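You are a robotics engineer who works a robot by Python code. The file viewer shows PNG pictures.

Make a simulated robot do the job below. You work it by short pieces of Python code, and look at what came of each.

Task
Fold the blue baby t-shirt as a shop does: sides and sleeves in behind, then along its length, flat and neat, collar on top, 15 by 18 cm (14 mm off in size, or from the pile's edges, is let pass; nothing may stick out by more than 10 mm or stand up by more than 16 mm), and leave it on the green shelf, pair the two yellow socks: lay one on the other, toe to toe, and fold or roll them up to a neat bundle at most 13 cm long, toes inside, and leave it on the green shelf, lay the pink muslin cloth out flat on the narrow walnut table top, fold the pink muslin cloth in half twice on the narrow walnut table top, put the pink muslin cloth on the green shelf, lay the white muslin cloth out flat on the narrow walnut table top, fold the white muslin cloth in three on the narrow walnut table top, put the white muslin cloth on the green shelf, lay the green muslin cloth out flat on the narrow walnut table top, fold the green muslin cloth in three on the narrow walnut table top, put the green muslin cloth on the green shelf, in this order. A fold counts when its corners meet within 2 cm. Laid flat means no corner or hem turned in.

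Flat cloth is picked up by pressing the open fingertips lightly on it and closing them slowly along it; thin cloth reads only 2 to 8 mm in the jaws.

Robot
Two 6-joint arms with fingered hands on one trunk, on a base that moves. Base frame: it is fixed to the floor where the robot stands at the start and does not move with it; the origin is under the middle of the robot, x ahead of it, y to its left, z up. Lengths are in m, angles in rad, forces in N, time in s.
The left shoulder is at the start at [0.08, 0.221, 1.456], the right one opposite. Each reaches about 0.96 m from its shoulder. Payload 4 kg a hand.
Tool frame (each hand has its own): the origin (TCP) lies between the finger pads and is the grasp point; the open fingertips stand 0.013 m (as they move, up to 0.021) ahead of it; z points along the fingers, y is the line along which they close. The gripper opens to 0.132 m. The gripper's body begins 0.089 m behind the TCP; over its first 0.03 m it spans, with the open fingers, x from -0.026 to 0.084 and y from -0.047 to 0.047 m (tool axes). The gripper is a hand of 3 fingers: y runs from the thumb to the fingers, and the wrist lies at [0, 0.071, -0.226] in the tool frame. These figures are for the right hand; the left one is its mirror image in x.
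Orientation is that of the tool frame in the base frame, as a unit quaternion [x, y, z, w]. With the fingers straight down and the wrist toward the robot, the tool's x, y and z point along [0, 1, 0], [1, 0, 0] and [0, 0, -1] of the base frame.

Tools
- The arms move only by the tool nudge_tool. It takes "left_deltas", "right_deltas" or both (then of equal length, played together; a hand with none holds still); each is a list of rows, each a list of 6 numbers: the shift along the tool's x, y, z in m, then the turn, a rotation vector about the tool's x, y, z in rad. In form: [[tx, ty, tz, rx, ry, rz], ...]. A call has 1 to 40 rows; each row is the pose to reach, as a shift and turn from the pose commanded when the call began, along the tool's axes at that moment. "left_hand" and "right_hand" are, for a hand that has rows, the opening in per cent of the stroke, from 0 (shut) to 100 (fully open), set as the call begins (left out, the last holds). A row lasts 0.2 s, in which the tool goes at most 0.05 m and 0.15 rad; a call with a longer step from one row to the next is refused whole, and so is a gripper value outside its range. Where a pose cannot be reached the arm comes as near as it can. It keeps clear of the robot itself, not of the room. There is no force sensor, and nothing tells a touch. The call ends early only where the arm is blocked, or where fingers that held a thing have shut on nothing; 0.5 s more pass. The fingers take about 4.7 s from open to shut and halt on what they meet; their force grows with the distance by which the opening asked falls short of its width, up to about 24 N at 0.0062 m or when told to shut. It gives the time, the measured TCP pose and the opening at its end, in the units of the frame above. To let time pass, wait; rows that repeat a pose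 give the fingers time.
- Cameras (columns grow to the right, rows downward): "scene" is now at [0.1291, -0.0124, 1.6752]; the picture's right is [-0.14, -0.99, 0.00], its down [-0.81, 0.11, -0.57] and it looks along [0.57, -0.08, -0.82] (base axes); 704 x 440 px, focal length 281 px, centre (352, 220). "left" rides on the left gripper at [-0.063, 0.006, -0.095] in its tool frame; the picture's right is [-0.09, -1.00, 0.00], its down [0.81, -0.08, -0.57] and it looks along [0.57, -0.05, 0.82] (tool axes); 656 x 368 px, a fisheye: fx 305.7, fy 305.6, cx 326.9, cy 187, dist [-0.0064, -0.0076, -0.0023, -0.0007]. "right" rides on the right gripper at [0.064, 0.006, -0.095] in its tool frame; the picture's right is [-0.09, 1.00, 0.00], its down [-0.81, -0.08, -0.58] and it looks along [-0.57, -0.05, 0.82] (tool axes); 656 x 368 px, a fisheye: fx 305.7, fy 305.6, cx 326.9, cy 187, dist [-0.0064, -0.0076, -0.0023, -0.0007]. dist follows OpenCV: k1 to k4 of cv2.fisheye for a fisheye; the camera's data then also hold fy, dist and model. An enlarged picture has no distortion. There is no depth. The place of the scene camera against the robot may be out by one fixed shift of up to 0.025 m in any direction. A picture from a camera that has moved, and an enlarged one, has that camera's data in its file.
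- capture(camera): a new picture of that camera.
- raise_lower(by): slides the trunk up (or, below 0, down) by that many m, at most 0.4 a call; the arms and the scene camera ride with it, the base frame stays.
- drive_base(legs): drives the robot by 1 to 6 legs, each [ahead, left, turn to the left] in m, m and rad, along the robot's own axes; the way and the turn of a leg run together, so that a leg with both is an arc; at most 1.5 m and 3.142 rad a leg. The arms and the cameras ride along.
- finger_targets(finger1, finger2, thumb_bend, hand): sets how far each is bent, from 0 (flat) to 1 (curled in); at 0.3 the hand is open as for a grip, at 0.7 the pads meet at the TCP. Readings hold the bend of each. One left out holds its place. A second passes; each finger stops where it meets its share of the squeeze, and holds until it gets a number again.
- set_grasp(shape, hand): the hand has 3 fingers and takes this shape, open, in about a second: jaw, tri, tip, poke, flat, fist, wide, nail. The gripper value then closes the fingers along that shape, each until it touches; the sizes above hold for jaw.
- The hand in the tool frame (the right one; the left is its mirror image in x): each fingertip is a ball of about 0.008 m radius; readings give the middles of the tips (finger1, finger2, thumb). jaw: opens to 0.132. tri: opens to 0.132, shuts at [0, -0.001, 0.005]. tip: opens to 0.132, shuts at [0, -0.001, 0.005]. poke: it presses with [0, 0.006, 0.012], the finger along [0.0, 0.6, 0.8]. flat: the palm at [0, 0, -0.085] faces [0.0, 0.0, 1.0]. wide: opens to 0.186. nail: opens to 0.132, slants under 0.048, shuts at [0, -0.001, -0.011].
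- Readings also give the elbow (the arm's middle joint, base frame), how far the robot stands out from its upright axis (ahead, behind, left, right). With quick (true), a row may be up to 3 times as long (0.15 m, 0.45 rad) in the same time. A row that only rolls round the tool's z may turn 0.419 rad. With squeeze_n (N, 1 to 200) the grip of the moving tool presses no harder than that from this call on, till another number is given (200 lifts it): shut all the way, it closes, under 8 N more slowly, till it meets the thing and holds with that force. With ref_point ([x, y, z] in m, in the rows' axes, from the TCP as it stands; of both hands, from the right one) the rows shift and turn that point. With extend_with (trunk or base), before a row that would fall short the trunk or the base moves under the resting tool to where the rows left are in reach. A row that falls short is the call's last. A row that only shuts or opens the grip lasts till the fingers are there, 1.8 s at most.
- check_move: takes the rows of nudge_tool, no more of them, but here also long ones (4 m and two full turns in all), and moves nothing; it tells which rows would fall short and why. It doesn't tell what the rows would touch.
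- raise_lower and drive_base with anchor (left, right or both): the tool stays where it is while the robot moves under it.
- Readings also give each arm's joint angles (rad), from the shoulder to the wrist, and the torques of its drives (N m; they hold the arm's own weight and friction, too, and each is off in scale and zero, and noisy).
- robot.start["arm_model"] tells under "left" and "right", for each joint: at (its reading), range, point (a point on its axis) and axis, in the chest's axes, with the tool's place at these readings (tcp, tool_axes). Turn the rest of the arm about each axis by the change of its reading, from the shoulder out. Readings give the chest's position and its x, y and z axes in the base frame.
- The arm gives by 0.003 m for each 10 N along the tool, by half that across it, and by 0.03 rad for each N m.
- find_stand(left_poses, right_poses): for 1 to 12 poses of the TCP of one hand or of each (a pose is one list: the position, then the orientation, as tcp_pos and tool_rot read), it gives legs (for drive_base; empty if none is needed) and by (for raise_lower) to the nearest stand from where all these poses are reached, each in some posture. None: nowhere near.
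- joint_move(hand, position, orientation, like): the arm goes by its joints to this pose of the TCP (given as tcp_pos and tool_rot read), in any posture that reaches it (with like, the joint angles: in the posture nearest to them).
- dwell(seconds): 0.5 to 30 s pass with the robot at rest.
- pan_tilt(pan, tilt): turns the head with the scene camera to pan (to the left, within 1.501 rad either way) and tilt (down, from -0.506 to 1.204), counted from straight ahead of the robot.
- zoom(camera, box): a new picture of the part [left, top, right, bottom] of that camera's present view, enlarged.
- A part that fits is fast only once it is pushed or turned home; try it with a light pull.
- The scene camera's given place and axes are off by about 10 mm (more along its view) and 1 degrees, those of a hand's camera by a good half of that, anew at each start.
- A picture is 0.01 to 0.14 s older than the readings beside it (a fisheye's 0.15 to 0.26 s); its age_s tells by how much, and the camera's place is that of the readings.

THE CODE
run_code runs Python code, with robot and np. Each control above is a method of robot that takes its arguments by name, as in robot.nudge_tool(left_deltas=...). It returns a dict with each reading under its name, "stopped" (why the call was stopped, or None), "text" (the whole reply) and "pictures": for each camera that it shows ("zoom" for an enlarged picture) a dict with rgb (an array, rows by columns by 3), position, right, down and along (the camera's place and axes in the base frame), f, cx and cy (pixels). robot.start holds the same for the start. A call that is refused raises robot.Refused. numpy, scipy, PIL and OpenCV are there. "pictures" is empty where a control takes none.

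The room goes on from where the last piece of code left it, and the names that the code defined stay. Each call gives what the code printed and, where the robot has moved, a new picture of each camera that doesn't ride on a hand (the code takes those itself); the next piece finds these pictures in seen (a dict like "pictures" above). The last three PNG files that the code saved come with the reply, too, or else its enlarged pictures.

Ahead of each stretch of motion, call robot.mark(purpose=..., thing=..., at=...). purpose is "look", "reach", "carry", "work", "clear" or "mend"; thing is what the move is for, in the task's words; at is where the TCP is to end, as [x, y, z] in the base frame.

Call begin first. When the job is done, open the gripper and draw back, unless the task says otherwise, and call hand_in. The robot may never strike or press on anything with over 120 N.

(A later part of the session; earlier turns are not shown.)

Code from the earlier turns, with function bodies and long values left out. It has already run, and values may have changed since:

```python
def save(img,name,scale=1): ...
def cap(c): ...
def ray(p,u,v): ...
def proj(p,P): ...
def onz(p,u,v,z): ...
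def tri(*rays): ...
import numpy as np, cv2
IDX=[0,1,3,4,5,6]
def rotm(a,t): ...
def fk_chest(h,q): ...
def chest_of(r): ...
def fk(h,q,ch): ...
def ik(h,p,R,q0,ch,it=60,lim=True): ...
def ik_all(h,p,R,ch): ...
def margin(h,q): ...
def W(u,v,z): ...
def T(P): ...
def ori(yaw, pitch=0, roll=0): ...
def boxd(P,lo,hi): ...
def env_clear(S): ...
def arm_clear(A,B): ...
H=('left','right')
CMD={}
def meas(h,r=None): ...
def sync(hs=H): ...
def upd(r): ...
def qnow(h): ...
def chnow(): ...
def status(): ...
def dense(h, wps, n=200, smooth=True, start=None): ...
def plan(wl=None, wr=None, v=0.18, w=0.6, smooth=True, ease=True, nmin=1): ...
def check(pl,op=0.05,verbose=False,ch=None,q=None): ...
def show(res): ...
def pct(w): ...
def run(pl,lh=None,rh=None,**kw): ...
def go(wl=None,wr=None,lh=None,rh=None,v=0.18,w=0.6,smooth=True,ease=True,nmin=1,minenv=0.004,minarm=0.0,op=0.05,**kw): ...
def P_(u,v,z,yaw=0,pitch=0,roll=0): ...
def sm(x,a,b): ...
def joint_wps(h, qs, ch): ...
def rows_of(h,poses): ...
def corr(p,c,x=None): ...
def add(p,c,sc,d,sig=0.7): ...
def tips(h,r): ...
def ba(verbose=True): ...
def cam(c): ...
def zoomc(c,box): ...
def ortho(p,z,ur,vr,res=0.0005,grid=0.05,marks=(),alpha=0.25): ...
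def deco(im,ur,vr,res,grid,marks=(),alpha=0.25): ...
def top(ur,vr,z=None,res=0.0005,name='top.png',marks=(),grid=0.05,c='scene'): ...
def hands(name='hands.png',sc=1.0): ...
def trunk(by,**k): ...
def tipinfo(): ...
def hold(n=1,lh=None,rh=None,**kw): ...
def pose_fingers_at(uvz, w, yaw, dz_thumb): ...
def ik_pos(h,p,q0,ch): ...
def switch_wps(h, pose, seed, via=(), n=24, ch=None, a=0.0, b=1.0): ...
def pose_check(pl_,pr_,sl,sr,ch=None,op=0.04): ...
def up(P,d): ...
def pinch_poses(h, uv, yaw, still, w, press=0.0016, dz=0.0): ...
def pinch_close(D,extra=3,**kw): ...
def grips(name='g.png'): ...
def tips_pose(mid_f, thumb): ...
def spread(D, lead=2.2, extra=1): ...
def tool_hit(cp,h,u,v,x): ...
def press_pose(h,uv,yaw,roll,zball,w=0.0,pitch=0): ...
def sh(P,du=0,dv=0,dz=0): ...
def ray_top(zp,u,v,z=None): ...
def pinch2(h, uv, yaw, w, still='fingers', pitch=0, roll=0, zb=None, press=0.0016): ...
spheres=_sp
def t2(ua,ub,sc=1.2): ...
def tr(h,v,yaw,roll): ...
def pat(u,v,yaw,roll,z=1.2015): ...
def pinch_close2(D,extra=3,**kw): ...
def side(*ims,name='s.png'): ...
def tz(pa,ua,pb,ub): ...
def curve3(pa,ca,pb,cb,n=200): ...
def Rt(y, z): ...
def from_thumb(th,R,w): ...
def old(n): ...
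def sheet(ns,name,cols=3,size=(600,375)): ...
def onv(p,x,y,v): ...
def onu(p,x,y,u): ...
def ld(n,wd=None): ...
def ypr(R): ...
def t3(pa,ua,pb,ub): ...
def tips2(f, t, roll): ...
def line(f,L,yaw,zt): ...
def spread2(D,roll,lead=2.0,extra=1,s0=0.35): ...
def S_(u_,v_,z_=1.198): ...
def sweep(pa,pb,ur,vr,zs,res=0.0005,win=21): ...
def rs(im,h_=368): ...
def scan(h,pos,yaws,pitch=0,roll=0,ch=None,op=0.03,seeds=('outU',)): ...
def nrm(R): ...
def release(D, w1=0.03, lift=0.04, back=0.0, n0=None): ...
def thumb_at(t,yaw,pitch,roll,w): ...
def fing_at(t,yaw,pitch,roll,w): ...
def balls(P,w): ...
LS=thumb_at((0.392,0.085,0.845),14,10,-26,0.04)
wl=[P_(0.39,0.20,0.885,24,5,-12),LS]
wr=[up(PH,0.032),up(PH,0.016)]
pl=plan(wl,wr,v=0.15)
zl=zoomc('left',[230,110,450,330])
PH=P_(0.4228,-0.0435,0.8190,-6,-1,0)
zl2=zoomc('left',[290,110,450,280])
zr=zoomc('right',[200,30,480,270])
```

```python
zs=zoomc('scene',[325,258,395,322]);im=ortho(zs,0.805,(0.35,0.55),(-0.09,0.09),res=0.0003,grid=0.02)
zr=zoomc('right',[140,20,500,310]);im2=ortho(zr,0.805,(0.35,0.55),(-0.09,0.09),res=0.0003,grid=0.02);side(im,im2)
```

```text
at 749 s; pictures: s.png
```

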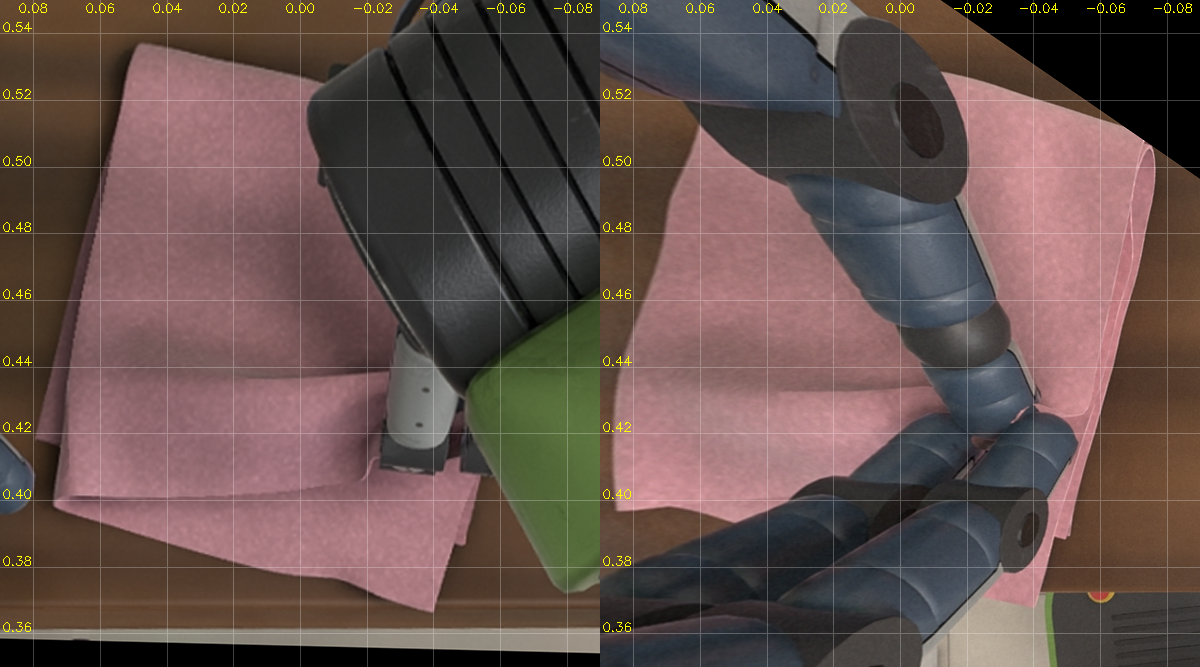

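```python
L0=thumb_at((0.3818,0.002,0.8097),12,10,-27,0.04);L1_=thumb_at((0.3915,-0.011,0.8097),12,10,-27,0.04)
R0_=P_(0.426,-0.044,0.834,-6,-20,6);R1_=P_(0.439,-0.044,0.834,-6,-20,6)
robot.mark(purpose='mend',thing='pink muslin cloth',at=L1_[0].tolist())
wl=[(up(L0,0.028)[0]+W(-0.004,0.03,0),L0[1]),up(L0,0.012),L0];wr=[P_(0.425,-0.044,0.834,-6,-16,5),R0_,R0_]
pl=plan(wl,wr,v=0.07,w=0.4);show(check(pl,0.04))
r=run(pl);tipinfo()
keep=dict(CMD)
pl=plan([L1_],[R1_],v=0.02);res=check(pl,0.04);show(res);assert res['arm'][0]>0.005
r=run(pl);status();tipinfo()
zs=zoomc('scene',[325,258,395,322]);im=ortho(zs,0.805,(0.35,0.55),(-0.09,0.09),res=0.0003,grid=0.02)
zr=zoomc('right',[140,20,500,310]);im2=ortho(zr,0.805,(0.35,0.55),(-0.09,0.09),res=0.0003,grid=0.02);side(im,im2)
a,b=hands(sc=1.2)
```

```text
{'ik': 0, 'mar': (0.43, 'right', 7, [-0.31, -0.04, 1.74, -0.13, -1.38, -2.57]), 'env': (0.017, 'thumb', 'table', 'left', 9), 'arm': (0.027, 'thumb', 'fing', 7), 'jump': 0.08, 'N': 10} {'left': [-0.73, -0.36, 1.84, -0.42, -0.65, -1.94], 'right': [-0.31, -0.04, 1.74, -0.13, -1.39, -2.57]}
left tips uvz [[0.3256, 0.0006, 0.7999], [0.3292, -0.0195, 0.8119], [0.382, 0.001, 0.8113]] bend [0.58, 0.58, 0.58] tq [0.31, 0.9, -0.33, 7.06, -0.22, 0.33, -0.06]
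right tips uvz [[0.4202, -0.055, 0.83], [0.4195, -0.0315, 0.8325], [0.4278, -0.0446, 0.8285]] bend [0.71, 0.7, 0.7] tq [-0.95, 9.38, -0.5, 7.75, -0.11, 0.12, -0.07]
{'ik': 0, 'mar': (0.42, 'right', 3, [-0.3, -0.02, 1.72, -0.13, -1.38, -2.58]), 'env': (0.017, 'thumb', 'table', 'left', 0), 'arm': (0.021, 'thumb', 'fing', 6), 'jump': 0.02, 'N': 7} {'left': [-0.75, -0.32, 1.81, -0.44, -0.67, -1.92], 'right': [-0.3, -0.01, 1.71, -0.12, -1.38, -2.58]}
left uvz [ 0.3626 -0.0153  0.8121] err mm [ 0.1 -0.7  1.1] rot err 0.009 w 0.0408 q [-0.77 -0.33  1.82 -0.47 -0.67 -1.89]
right uvz [ 0.4396 -0.0444  0.8344] err mm [ 0.6 -0.4  0.4] rot err 0.004 w 0.0 q [-0.3  -0.01  1.72 -0.13 -1.39 -2.58]
clock 753.6 chest z 1.4374 stopped None
left tips uvz [[0.3348, -0.0124, 0.7995], [0.3384, -0.0326, 0.8114], [0.393, -0.0112, 0.8116]] bend [0.58, 0.58, 0.57] tq [0.63, 2.9, -0.2, 6.8, -0.04, 0.25, -0.12]
right tips uvz [[0.4336, -0.0549, 0.8297], [0.4329, -0.0314, 0.8322], [0.4412, -0.0445, 0.8282]] bend [0.71, 0.7, 0.7] tq [-0.49, 9.46, 0.6, 8.85, -0.08, 0.04, -0.14]
at 754 s; pictures: scene, s.png, hands.png
```

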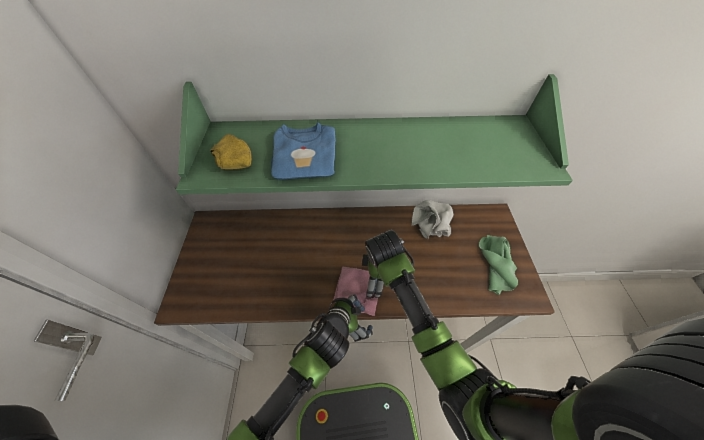

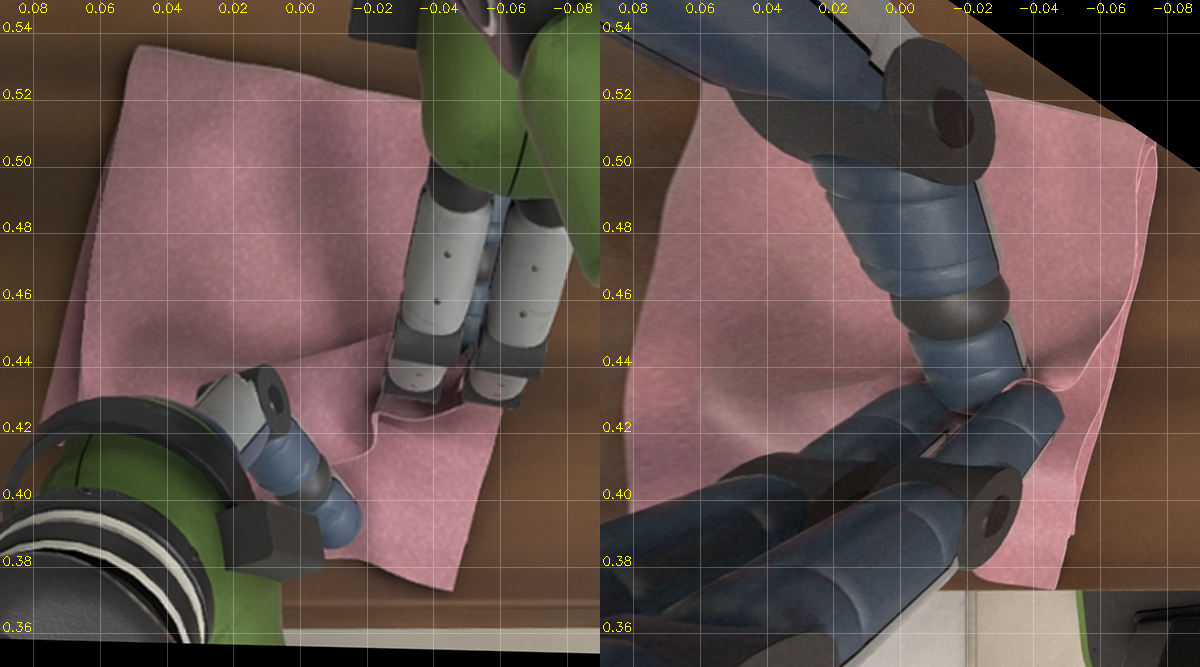

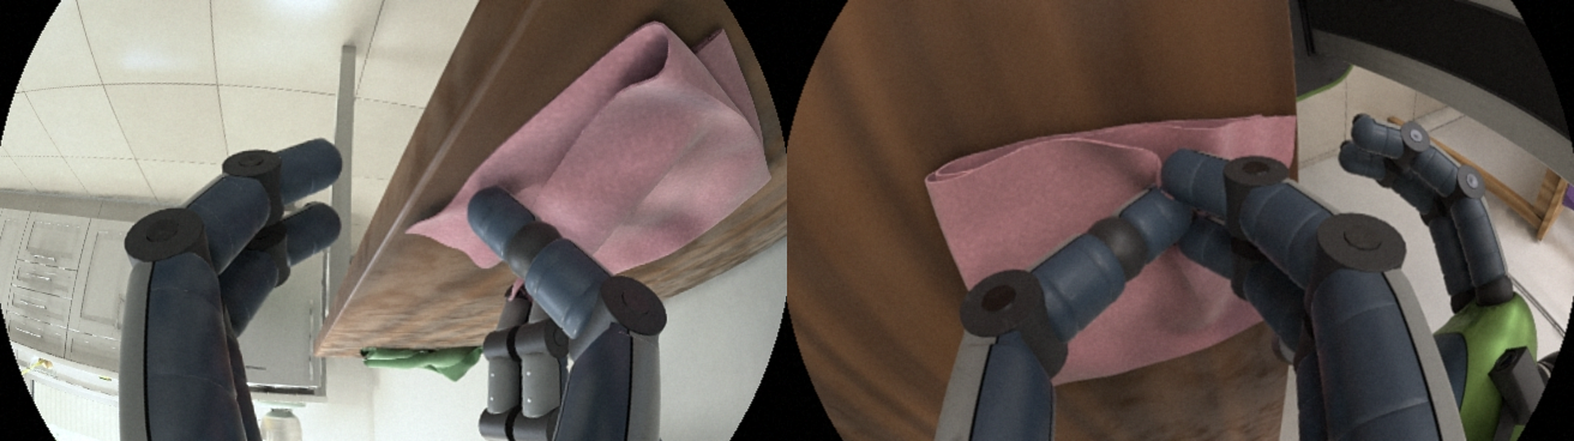

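```python
an=np.radians(-10);dv=np.array([np.cos(an),np.sin(an),0])
t0=np.array([0.432,-0.042,0.8112]);f0=t0-dv*0.0175;f0[2]=0.8116;f1=t0-dv*0.060;f1[2]=0.8100
S0,w0=tips2(f0,t0,0);S1,w1=tips2(f1,t0,0);print(w0,w1,balls(S0,w0),balls(S1,w1))
robot.mark(purpose='mend',thing='pink muslin cloth',at=S1[0].tolist())
LS=thumb_at((0.392,0.080,0.845),14,10,-26,0.04)
wl=[up(L1_,0.012),(up(L1_,0.028)[0]+W(-0.003,0.04,0),L1_[1]),LS]
wr=[P_(0.437,-0.044,0.834,-6,-18,5),P_(0.428,-0.042,0.828,-9,-5,1),S0]
pl=plan(wl,wr,v=0.08,w=0.4);res=check(pl,0.03);show(res);assert res['arm'][0]>0.005
r=run(pl);tipinfo()
r=spread2({'right':(f0,t0,f1,t0)},{'right':0},lead=1.5);status();tipinfo()
zl2=zoomc('left',[290,110,450,280]);zr=zoomc('right',[200,30,480,270]);side(zl2['rgb'][::-1,::-1],zr['rgb'])
```

```text
0.0005045708316427679 0.043011998800239884 [[0.4127, -0.0508, 0.8116], [0.4168, -0.0271, 0.8116], [0.432, -0.042, 0.8112]] [[0.3708, -0.0434, 0.81], [0.375, -0.0198, 0.81], [0.432, -0.042, 0.8112]]
{'ik': 0, 'mar': (0.42, 'right', 0, [-0.31, -0.01, 1.72, -0.14, -1.37, -2.58]), 'env': (0.019, 'thumb', 'table', 'right', 8), 'arm': (0.015, 'thumb', 'fing', 1), 'jump': 0.09, 'N': 9} {'left': [-0.43, -0.44, 2.0, -0.08, -0.69, -2.4], 'right': [-0.48, -0.15, 1.79, -0.44, -1.2, -2.31]}
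left tips uvz [[0.3349, 0.0761, 0.8345], [0.3393, 0.0559, 0.8461], [0.3934, 0.0789, 0.8456]] bend [0.58, 0.58, 0.57] tq [1.17, 1.26, -0.2, 9.29, -0.02, 0.66, -0.05]
right tips uvz [[0.4185, -0.0518, 0.8128], [0.4185, -0.0281, 0.813], [0.4268, -0.0419, 0.8125]] bend [0.71, 0.7, 0.7] tq [-1.77, 4.79, -0.2, 7.01, 0.04, 0.1, -0.06]
left uvz [0.363  0.0743 0.8463] err mm [-0.1 -1.1 -0.4] rot err 0.009 w 0.0402 q [-0.45 -0.44  2.01 -0.1  -0.68 -2.38]
right uvz [ 0.4019 -0.0374  0.8155] err mm [-0.1 -0.7  0.4] rot err 0.003 w 0.0334 q [-0.57 -0.24  1.85 -0.56 -1.17 -2.18]
clock 759.2 chest z 1.4374 stopped None
left tips uvz [[0.3349, 0.0765, 0.8342], [0.3393, 0.0563, 0.8458], [0.3933, 0.0793, 0.8453]] bend [0.58, 0.58, 0.57] tq [0.7, 1.3, -0.28, 9.21, 0.0, 0.7, -0.01]
right tips uvz [[0.3798, -0.0461, 0.8122], [0.3832, -0.0222, 0.8109], [0.4236, -0.0412, 0.8144]] bend [0.62, 0.62, 0.6] tq [-0.47, 6.43, -0.03, 8.76, -0.43, 0.19, -0.17]
at 759 s; pictures: scene, s.png
```

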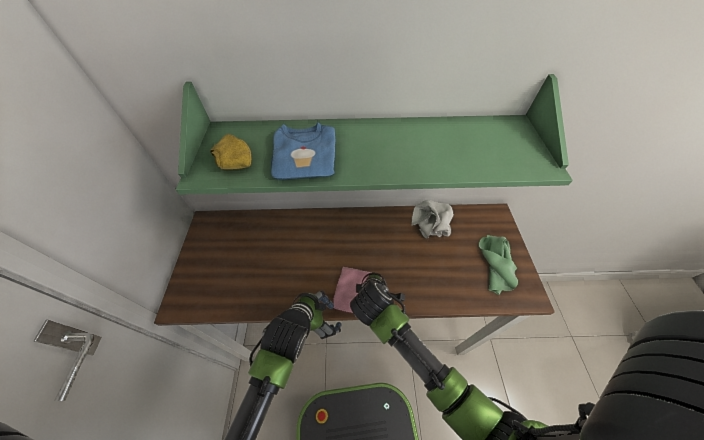

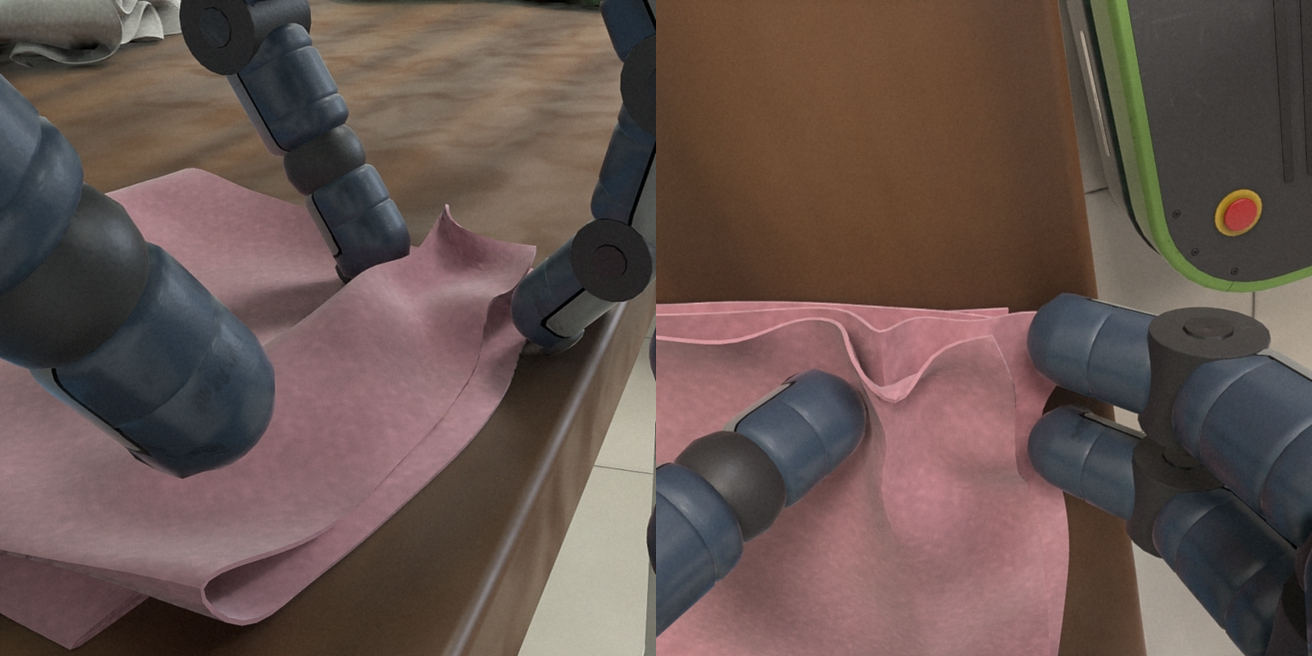

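```python
robot.mark(purpose='mend',thing='pink muslin cloth',at=W(0.525,-0.04,0.85).tolist())
p0,R0=CMD['right']
r=go(None,[(p0+W(0,0,0.02),R0),P_(0.44,-0.04,0.862,-11,3,0),P_(0.515,-0.042,0.858,-13,8,0)],rh=0.03,v=0.11);status()
zl2=zoomc('left',[290,110,560,330]);zr=zoomc('right',[200,30,520,310]);side(zl2['rgb'][::-1,::-1],zr['rgb'])
zr3=zoomc('right',[160,0,560,368]);im=ortho(zr3,0.805,(0.35,0.55),(-0.09,0.09),res=0.00025,grid=0.02);save(im,'o.png')
```

```text
left uvz [0.3633 0.0744 0.8461] err mm [ 0.2 -1.  -0.6] rot err 0.009 w 0.0402 q [-0.45 -0.44  2.01 -0.1  -0.68 -2.38]
right uvz [ 0.5153 -0.043   0.8584] err mm [ 0.3 -1.   0.4] rot err 0.004 w 0.029 q [-0.42 -0.06  1.77 -0.59 -1.1  -2.26]
clock 761.5 chest z 1.4374 stopped None
at 762 s; pictures: scene, s.png, o.png
```

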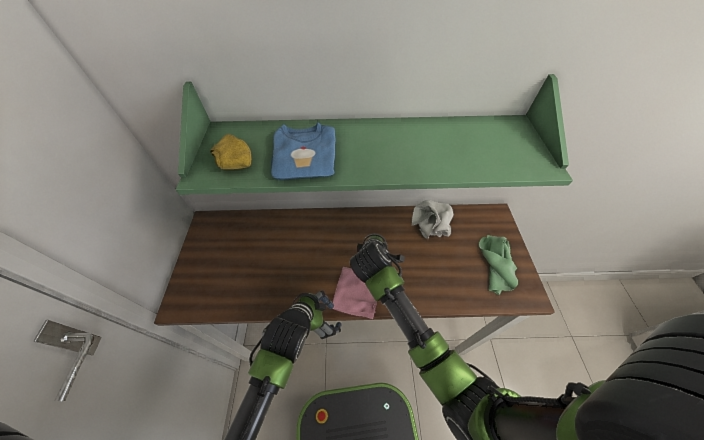

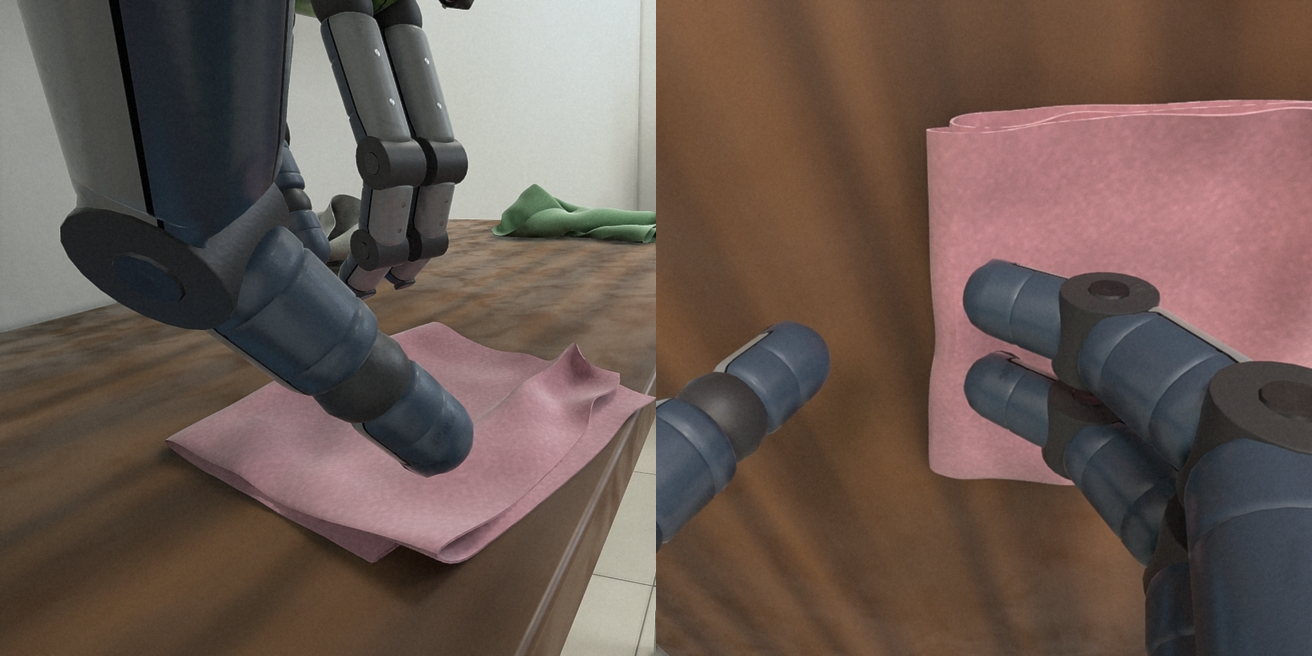

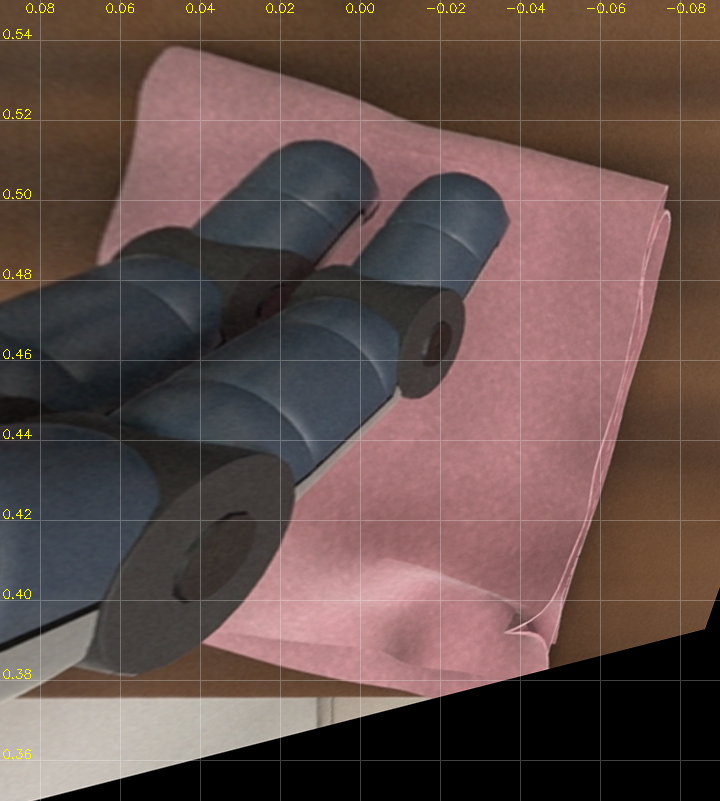

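```python
print('fold right',t3(zl2,(656-437,656-322),zr,(927-656,130)))
print('vertex',t3(zl2,(656-166,656-440),zr,(930-656,468)))
z5=zoomc('right',[310,40,420,110]);save(z5['rgb'],'z5.png',1.3)
zs=zoomc('scene',[325,258,395,322]);im=ortho(zs,0.805,(0.35,0.55),(-0.09,0.09),res=0.0003,grid=0.02);save(im,'o.png')
```

```text
fold right (array([ 0.4979, -0.0809,  0.8153]), 4.6)
vertex (array([0.5378, 0.0449, 0.8051]), 0.8)
at 762 s; pictures: z5.png, o.png
```

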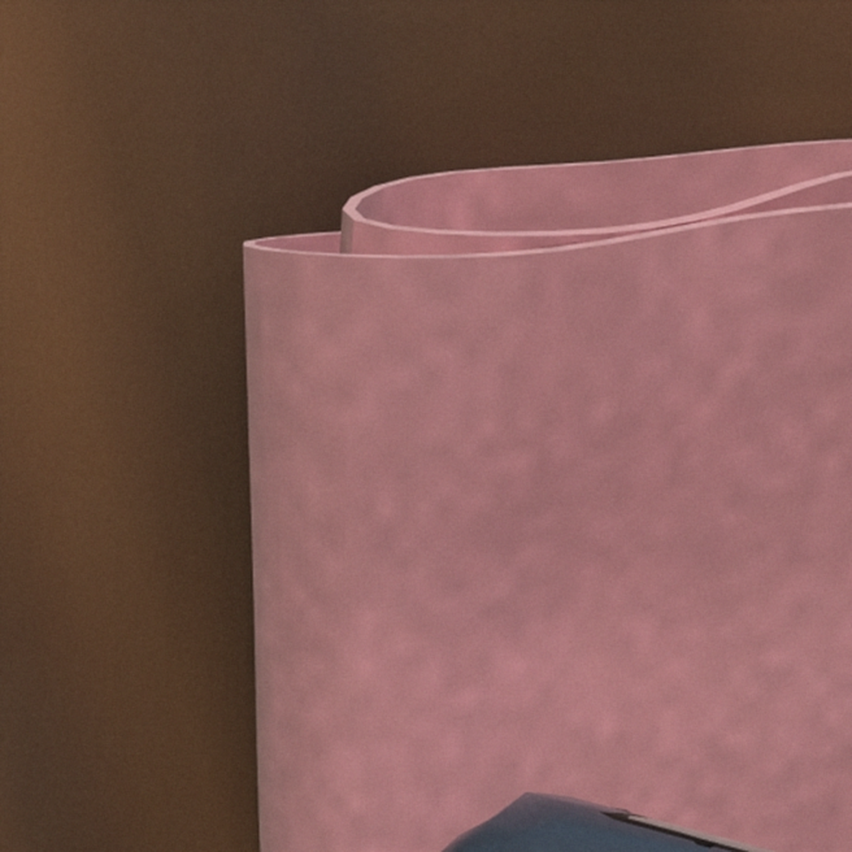

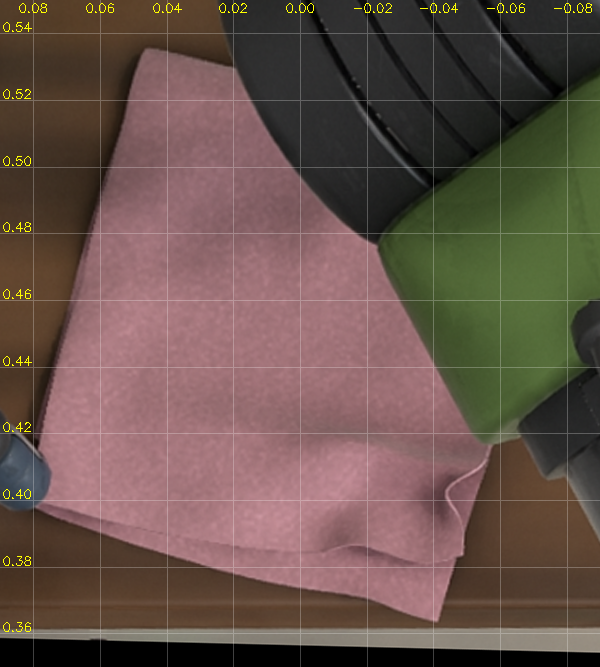

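```python
ql=qnow('left');qr=qnow('right')
PIN=fing_at((0.468,-0.046,0.8112),-15,-22,0,0.012);print(balls(PIN,0.012))
for (ly,lp,lr,w_) in((5,20,-20,0.07),(5,22,-15,0.07),(0,18,-15,0.075)):
    for tt in((0.424,-0.044,0.8120),(0.362,-0.028,0.8105)):
        PL=thumb_at(tt,ly,lp,lr,w_);pose_check(PL,PIN,ql,qr,op=w_);print('   ',balls(PL,w_))
# clamp poses
for h,v_ in(('left',0.01),('left',-0.02),('right',0.0)):
    for yw in(-20,-10,0,10,20):
        P=P_(0.345,v_,0.806,yw,75,0);print(h,v_,yw,[np.round(q[IDX],2).tolist() for q in ik_all(h,*P,chnow())])
```

```text
[[0.4656, -0.0577, 0.8122], [0.4713, -0.0345, 0.8099], [0.4948, -0.0536, 0.8015]]
[-0.93 -0.25  1.68 -0.92 -0.65 -1.62] 0.0 [-0.31  0.16  1.44 -0.28 -1.4  -2.47] 0.0 (0.02, 'thumb', 'table') (-0.001, 'thumb', 'table') (0.007, 'thumb', 'fing')
    [[0.3416, -0.0627, 0.7881], [0.3424, -0.0402, 0.7797], [0.424, -0.044, 0.812]]
[-1.09 -0.38  1.77 -1.03 -0.76 -1.44] 0.0 [-0.31  0.16  1.44 -0.28 -1.4  -2.47] 0.0 (0.02, 'thumb', 'table') (-0.001, 'thumb', 'table') (0.069, 'thumb', 'fing')
    [[0.2796, -0.0467, 0.7866], [0.2804, -0.0242, 0.7782], [0.362, -0.028, 0.8105]]
[-1.   -0.23  1.65 -1.02 -0.76 -1.57] 0.0 [-0.31  0.16  1.44 -0.28 -1.4  -2.47] 0.0 (0.02, 'thumb', 'table') (-0.001, 'thumb', 'table') (0.007, 'thumb', 'fing')
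    [[0.3431, -0.0631, 0.7837], [0.3435, -0.04, 0.7772], [0.424, -0.044, 0.812]]
[-1.16 -0.35  1.75 -1.09 -0.89 -1.43] 0.0 [-0.31  0.16  1.44 -0.28 -1.4  -2.47] 0.0 (0.021, 'thumb', 'table') (-0.001, 'thumb', 'table') (0.069, 'thumb', 'fing')
    [[0.2811, -0.0471, 0.7822], [0.2815, -0.024, 0.7757], [0.362, -0.028, 0.8105]]
[-0.95 -0.23  1.69 -0.86 -0.7  -1.78] 0.0 [-0.31  0.16  1.44 -0.28 -1.4  -2.47] 0.0 (0.02, 'thumb', 'table') (-0.002, 'thumb', 'table') (0.005, 'thumb', 'fing')
    [[0.3358, -0.0558, 0.7856], [0.3378, -0.0327, 0.7797], [0.424, -0.044, 0.812]]
[-1.1  -0.36  1.78 -0.97 -0.8  -1.61] 0.0 [-0.31  0.16  1.44 -0.28 -1.4  -2.47] 0.0 (0.021, 'thumb', 'table') (-0.002, 'thumb', 'table') (0.067, 'thumb', 'fing')
    [[0.2738, -0.0398, 0.7841], [0.2758, -0.0167, 0.7782], [0.362, -0.028, 0.8105]]
left 0.01 -20 [[-1.4, -0.16, 0.98, -2.21, -1.5, -1.05], [-1.4, -0.16, 0.98, 0.93, 1.5, 2.09]]
left 0.01 -10 [[-1.42, -0.12, 0.93, -2.13, -1.61, -0.92], [-1.42, -0.12, 0.93, 1.01, 1.61, 2.22]]
left 0.01 0 [[-1.43, -0.09, 0.89, -2.05, -1.7, -0.78], [-1.43, -0.09, 0.89, 1.09, 1.7, 2.36]]
left 0.01 10 [[-1.45, -0.06, 0.87, -1.96, -1.78, -0.64], [-1.45, -0.06, 0.87, 1.18, 1.78, 2.5]]
left 0.01 20 [[-1.45, -0.04, 0.85, -1.86, -1.85, -0.49], [-1.45, -0.04, 0.85, 1.28, 1.84, 2.65]]
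left -0.02 -20 [[-1.44, -0.08, 0.91, -2.18, -1.52, -1.07], [-1.44, -0.09, 0.91, 0.96, 1.52, 2.07]]
left -0.02 -10 [[-1.45, -0.04, 0.85, -2.11, -1.63, -0.93], [-1.45, -0.04, 0.85, 1.03, 1.63, 2.21]]
left -0.02 0 [[-1.46, -0.0, 0.8, -2.03, -1.73, -0.78], [-1.46, -0.01, 0.8, 1.11, 1.73, 2.36]]
left -0.02 10 [[-1.47, 0.03, 0.77, -1.94, -1.81, -0.63], [-1.47, 0.03, 0.77, 1.2, 1.81, 2.51]]
left -0.02 20 [[-1.48, 0.05, 0.75, -1.84, -1.87, -0.48], [-1.48, 0.05, 0.75, 1.3, 1.87, 2.66]]
right 0.0 -20 [[-1.43, -0.07, 0.89, -1.74, -1.98, -0.53], [-1.43, -0.07, 0.89, 1.41, 1.98, 2.61]]
right 0.0 -10 [[-1.43, -0.09, 0.9, -1.83, -1.92, -0.69], [-1.43, -0.09, 0.9, 1.31, 1.92, 2.45]]
right 0.0 0 [[-1.43, -0.12, 0.93, -1.91, -1.85, -0.84], [-1.43, -0.12, 0.93, 1.23, 1.85, 2.3]]
right 0.0 10 [[-1.43, -0.16, 0.96, -1.98, -1.76, -1.0], [-1.43, -0.16, 0.96, 1.16, 1.76, 2.15]]
right 0.0 20 [[-1.42, -0.2, 1.01, -2.04, -1.65, -1.14], [-1.42, -0.2, 1.01, 1.1, 1.65, 2.0]]
at 762 s; pictures: none, as the robot has not moved
```

```python
PIN=thumb_at((0.467,-0.053,0.8115),-13,-33,6,0.008);print(balls(PIN,0.008))
ly,lp,lr,wL=6,22,-20,0.07
WA=thumb_at((0.423,-0.043,0.8128),ly,lp,lr,wL);WB=thumb_at((0.395,-0.036,0.8122),ly,lp,lr,wL);WC=thumb_at((0.372,-0.030,0.8108),ly,lp,lr,wL);WD=thumb_at((0.356,-0.026,0.8112),ly,lp,lr,wL)
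wl=[thumb_at((0.40,0.03,0.858),10,15,-23,wL),thumb_at((0.417,-0.025,0.850),ly,lp,lr,wL),up(WA,0.02),WA]
wr=[P_(0.485,-0.048,0.852,-13,-18,4),up(PIN,0.015),PIN,PIN]
pl=plan(wl,wr,v=0.08,w=0.5);show(check(pl,0.07));show(check(pl,0.008))
def check2(pl,ops,ch=None):
    ch=ch or chnow();q={h:qnow(h) for h in H};N=len(next(iter(pl.values())));env=(9,);arm=(9,);ike=0;mar=9
    for i in range(N):
        S={}
        for h in H:
            if h in pl:q[h],e=ik(h,*pl[h][i],q[h],ch);ike=max(ike,e);mar=min(mar,margin(h,q[h]))
            S[h]=spheres(h,q[h],ch,ops[h]);c=env_clear(S[h])
            if h in pl and c[0]<env[0]:env=c+(h,i)
        c=arm_clear(S['left'],S['right'])
        if c[0]<arm[0]:arm=c+(i,)
    print('ik',round(ike,4),'mar',round(mar,2),env,arm,N,{h:np.round(q[h][IDX],2).tolist() for h in pl});return ike,env[0],arm[0]
check2(pl,{'left':0.07,'right':0.008})
```

```text
[[0.4434, -0.0589, 0.8249], [0.4493, -0.0357, 0.824], [0.467, -0.053, 0.8115]]
{'ik': 0, 'mar': (0.44, 'right', 9, [-0.24, 0.18, 1.46, -0.09, -1.57, -2.55]), 'env': (-0.001, 'thumb', 'table', 'right', 11), 'arm': (-0.007, 'thumb', 'fing', 12), 'jump': 0.11, 'N': 14} {'left': [-0.95, -0.26, 1.67, -1.0, -0.66, -1.53], 'right': [-0.24, 0.18, 1.42, -0.09, -1.53, -2.55]}
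{'ik': 0, 'mar': (0.44, 'right', 9, [-0.24, 0.18, 1.46, -0.09, -1.57, -2.55]), 'env': (0.006, 'fing', 'table', 'left', 12), 'arm': (0.024, 'thumb', 'fing', 13), 'jump': 0.11, 'N': 14} {'left': [-0.95, -0.26, 1.67, -1.0, -0.66, -1.53], 'right': [-0.24, 0.18, 1.42, -0.09, -1.53, -2.55]}
ik 0.0 mar 0.44 (0.012, 'thumb', 'table', 'right', 11) (0.01, 'thumb', 'fing', 11) 14 {'left': [-0.95, -0.26, 1.67, -1.0, -0.66, -1.53], 'right': [-0.24, 0.18, 1.42, -0.09, -1.53, -2.55]}
at 762 s; pictures: none, as the robot has not moved
```

```python
robot.mark(purpose='work',thing='pink muslin cloth',at=WD[0].tolist())
r=run(pl,0.07,0.008);tipinfo()
pl=plan([WB,WC,WD,up(WD,0.008)],None,v=0.035);check2(pl,{'left':0.07,'right':0.008})
r=run(pl);status()
zl2=zoomc('left',[330,110,620,368]);zr=zoomc('right',[230,30,520,290]);side(zl2['rgb'][::-1,::-1],zr['rgb'])
zs=zoomc('scene',[325,258,395,322]);im=ortho(zs,0.805,(0.35,0.55),(-0.09,0.09),res=0.0003,grid=0.02)
im2=ortho(zr,0.805,(0.35,0.55),(-0.09,0.09),res=0.0003,grid=0.02);save(np.hstack([im,im2]),'o.png')
```

```text
left tips uvz [[0.343, -0.0417, 0.7773], [0.342, -0.0647, 0.7864], [0.4233, -0.0434, 0.812]] bend [0.49, 0.49, 0.49] tq [0.8, 4.76, -0.27, 8.63, -0.55, 0.41, -0.01]
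right tips uvz [[0.444, -0.0596, 0.8251], [0.4493, -0.0363, 0.8254], [0.4675, -0.0536, 0.8126]] bend [0.68, 0.68, 0.67] tq [-0.93, 13.11, -0.27, 8.41, -0.06, 0.05, 0.0]
ik 0.0 mar 0.73 (0.018, 'thumb', 'table', 'left', 8) (0.013, 'thumb', 'fing', 0) 14 {'left': [-1.13, -0.4, 1.8, -1.09, -0.81, -1.38]}
left uvz [ 0.3138 -0.0295  0.8065] err mm [ 0.3 -0.6 -1.3] rot err 0.003 w 0.0693 q [-1.14 -0.4   1.79 -1.09 -0.82 -1.37]
right uvz [ 0.4588 -0.0513  0.8229] err mm [ 0.1 -0.8  0.9] rot err 0.005 w 0.0086 q [-0.24  0.18  1.44 -0.1  -1.54 -2.55]
clock 767.9 chest z 1.4374 stopped None
at 768 s; pictures: scene, s.png, o.png
```

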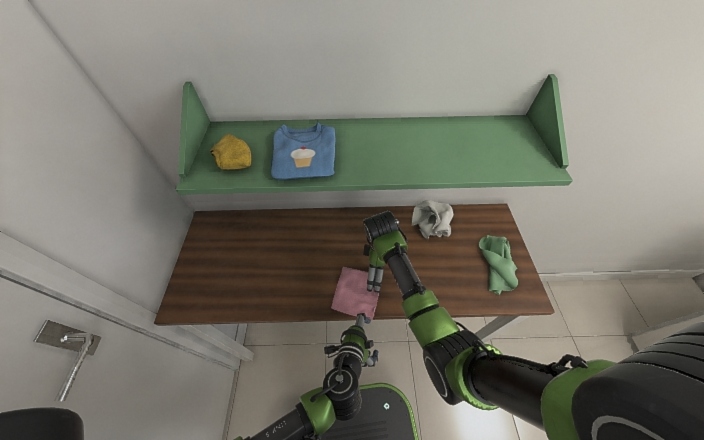

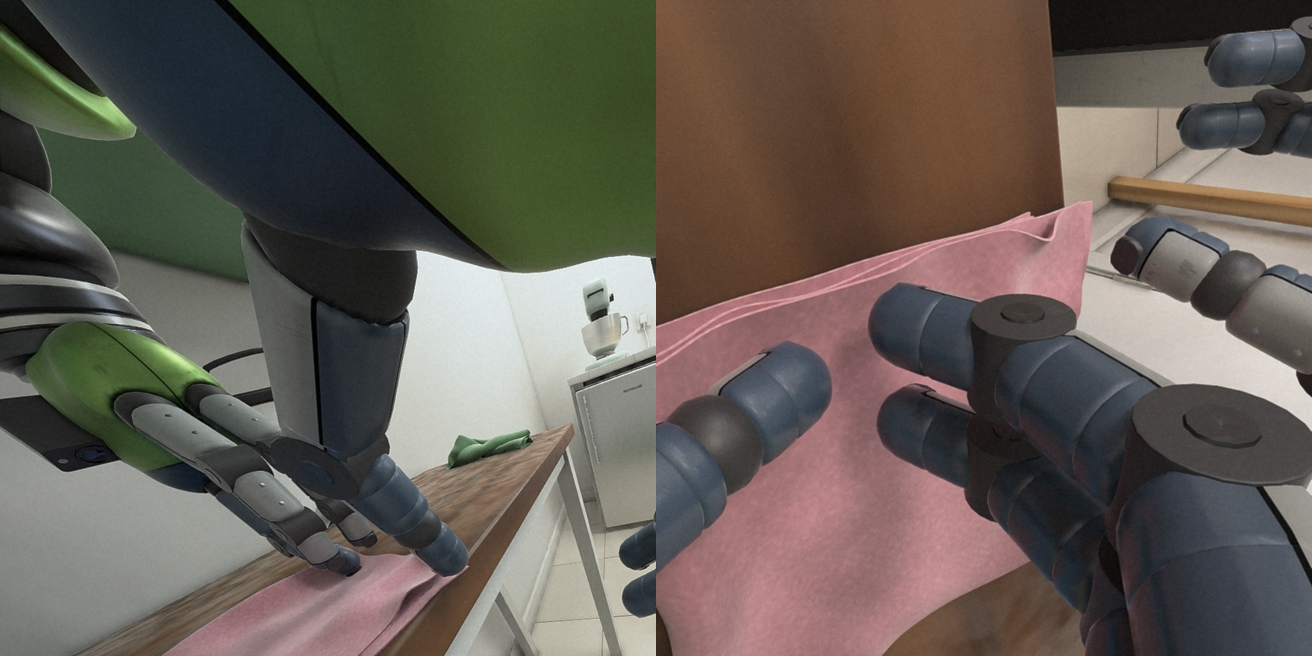

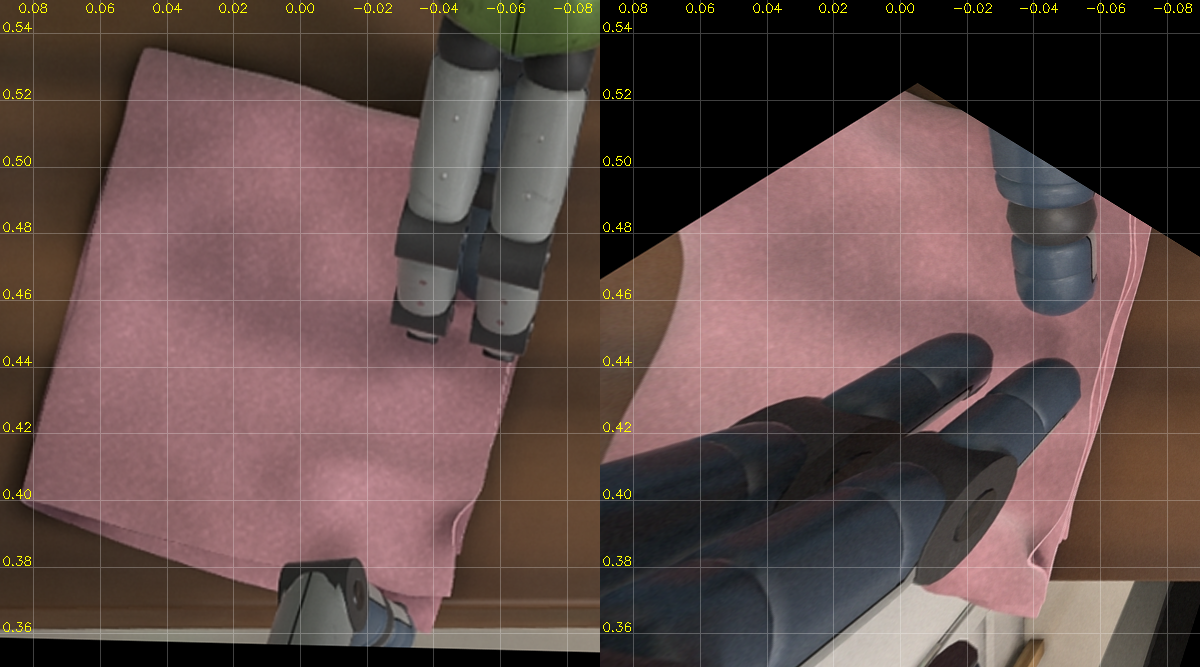

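```python
c0=np.array([0.447,0.0]);a0=np.radians(-17.0);d0=np.array([np.cos(a0),np.sin(a0)])
m0=c0+d0*0.012;m1=np.array([0.4145+0.012,0.0])
def press3(m,yaw,w,z):
    d=np.array([np.cos(np.radians(yaw)),np.sin(np.radians(yaw))])*(w/2+0.0085)
    return tips2(np.r_[m-d,z],np.r_[m+d,z],0)[0]
D0=press3(m0,-17,0.03,0.8116);D1=press3(m1,0,0.03,0.8116)
robot.mark(purpose='work',thing='pink muslin cloth',at=D1[0].tolist())
CL0=fing_at((0.315,0.0,0.790),0,75,0,0.04)
wr=[up(PIN,0.014),P_(0.457,-0.022,0.846,-15,-12,2),up(D0,0.012),D0]
wl=[thumb_at((0.345,-0.02,0.826),5,32,-16,0.06),thumb_at((0.335,-0.012,0.835),3,48,-9,0.05),fing_at((0.312,-0.003,0.790),1,66,-3,0.04),CL0]
pl=plan(wl,wr,v=0.08,w=0.55);ik_,e_,a_=check2(pl,{'left':0.05,'right':0.03});assert ik_<0.002 and e_>0.004 and a_>0.005
r=run(pl,0.04,0.03);tipinfo()
pl=plan(None,[D1],v=0.04,w=0.3);ik_,e_,a_=check2(pl,{'left':0.04,'right':0.03});assert ik_<0.002 and a_>0.005
r=run(pl);status()
zl2=zoomc('left',[200,30,520,330]);zr=zoomc('right',[230,30,520,290]);side(zl2['rgb'],zr['rgb'])
zs=zoomc('scene',[325,265,395,335]);im=ortho(zs,0.805,(0.32,0.52),(-0.09,0.09),res=0.0003,grid=0.02)
im2=ortho(zr,0.805,(0.32,0.52),(-0.09,0.09),res=0.0003,grid=0.02);save(np.hstack([im,im2]),'o.png')
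```

```text
ik 0.0 mar 0.24 (0.009, 'thumb', 'table', 'right', 0) (0.071, 'thumb', 'fing', 8) 12 {'left': [-1.56, -0.11, 0.97, -1.98, -1.77, -0.87], 'right': [-0.55, -0.03, 1.66, -0.57, -1.25, -2.11]}
left tips uvz [[0.3155, 0.012, 0.7909], [0.3153, -0.0117, 0.7886], [0.3296, -0.0002, 0.8444]] bend [0.58, 0.58, 0.58] tq [0.38, 4.14, -0.2, 6.11, -0.74, -0.69, -0.05]
right tips uvz [[0.4332, -0.0086, 0.8124], [0.4406, 0.0131, 0.8131], [0.4819, -0.0112, 0.813]] bend [0.61, 0.61, 0.61] tq [-1.27, 8.82, -0.22, 7.18, -0.23, 0.16, -0.13]
ik 0.0 mar 0.64 (0.019, 'fing', 'table', 'right', 0) (0.051, 'thumb', 'fing', 6) 7 {'right': [-0.58, -0.13, 1.76, -0.46, -1.12, -2.36]}
left uvz [ 0.3176 -0.      0.8176] err mm [ 0.1 -0.  -1.2] rot err 0.004 w 0.0397 q [-1.57 -0.11  0.97 -1.98 -1.77 -0.87]
right uvz [ 0.4265 -0.0014  0.8171] err mm [ 0.4 -1.4  1. ] rot err 0.008 w 0.0314 q [-0.58 -0.13  1.77 -0.47 -1.12 -2.36]
clock 773.3 chest z 1.4374 stopped None
at 773 s; pictures: scene, s.png, o.png
```

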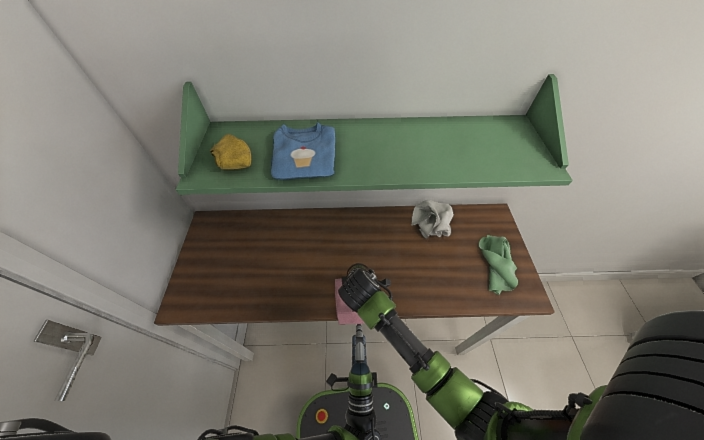

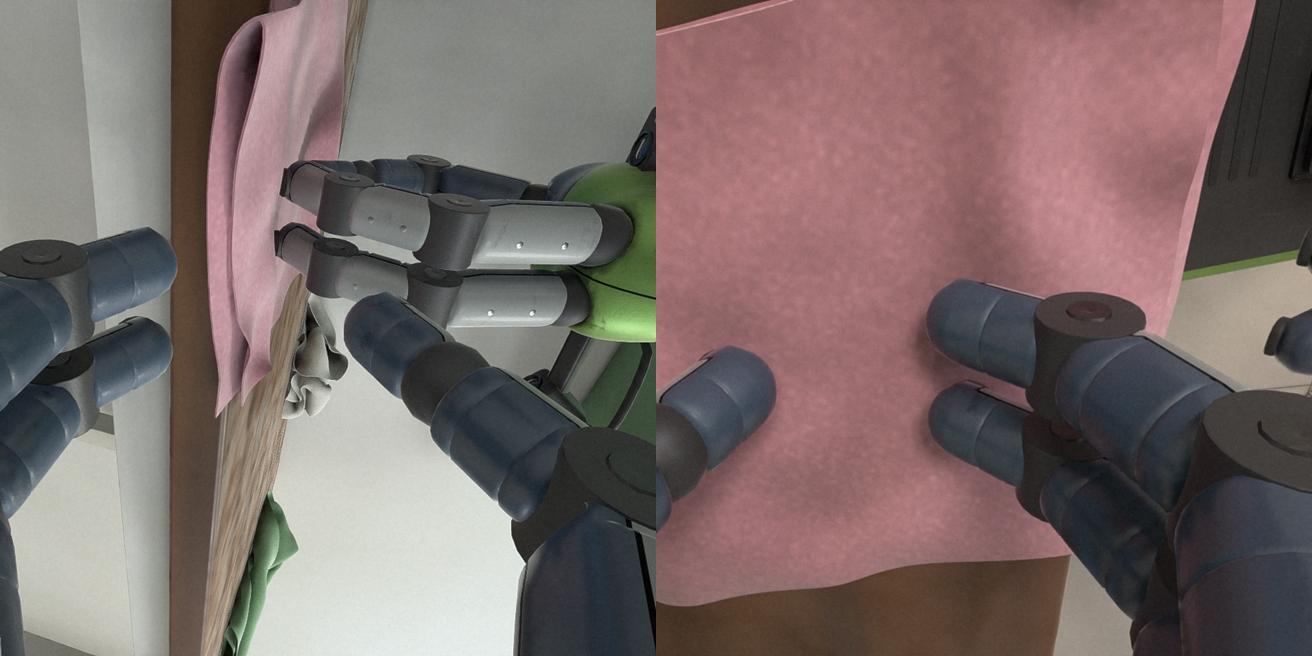

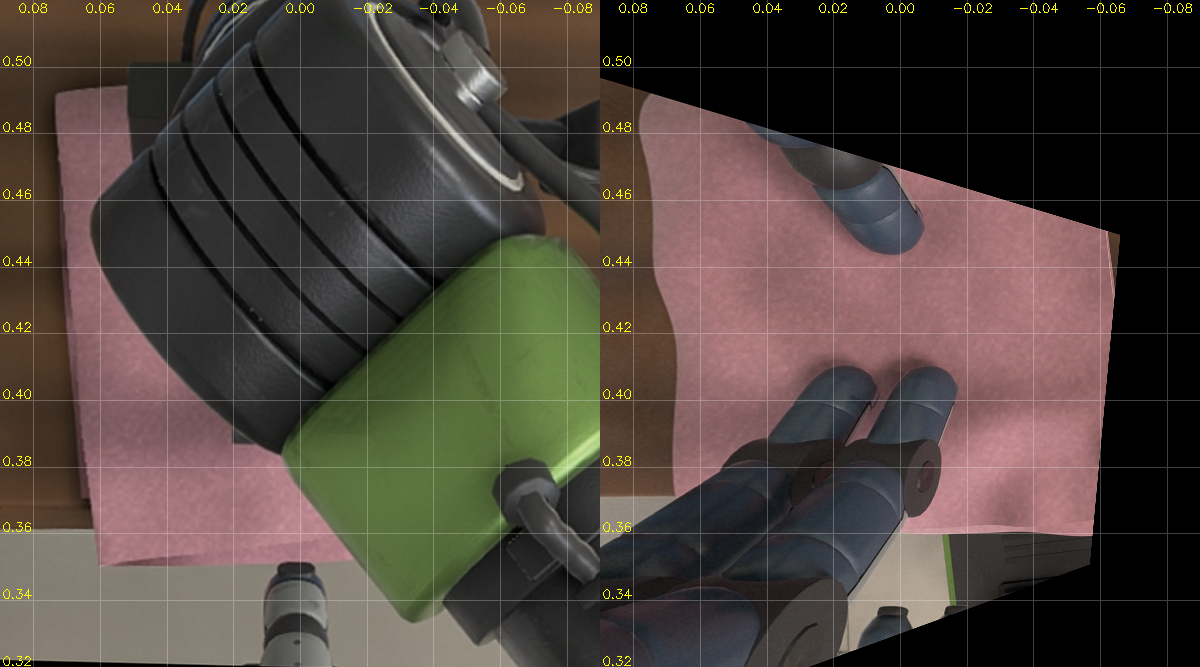

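```python
zr=zoomc('right',[380,0,560,140]);save(zr['rgb'],'zr.png')
zl=zoomc('left',[260,20,420,260]);save(zl['rgb'],'zl.png',1.5)
for u_ in(0.35,0.355,0.36,0.367):
    print(u_,np.round(proj(zl,np.array([W(u_,v_,0.804) for v_ in(0.06,0.02,-0.02,-0.065)]))*1.5).tolist())
```

```text
0.35 [[484.0, -52.0], [446.0, 359.0], [419.0, 647.0], [397.0, 883.0]]
0.355 [[495.0, -52.0], [456.0, 347.0], [429.0, 630.0], [406.0, 863.0]]
0.36 [[506.0, -51.0], [466.0, 336.0], [438.0, 613.0], [414.0, 843.0]]
0.367 [[519.0, -51.0], [479.0, 321.0], [450.0, 591.0], [425.0, 817.0]]
at 773 s; pictures: zr.png, zl.png
```

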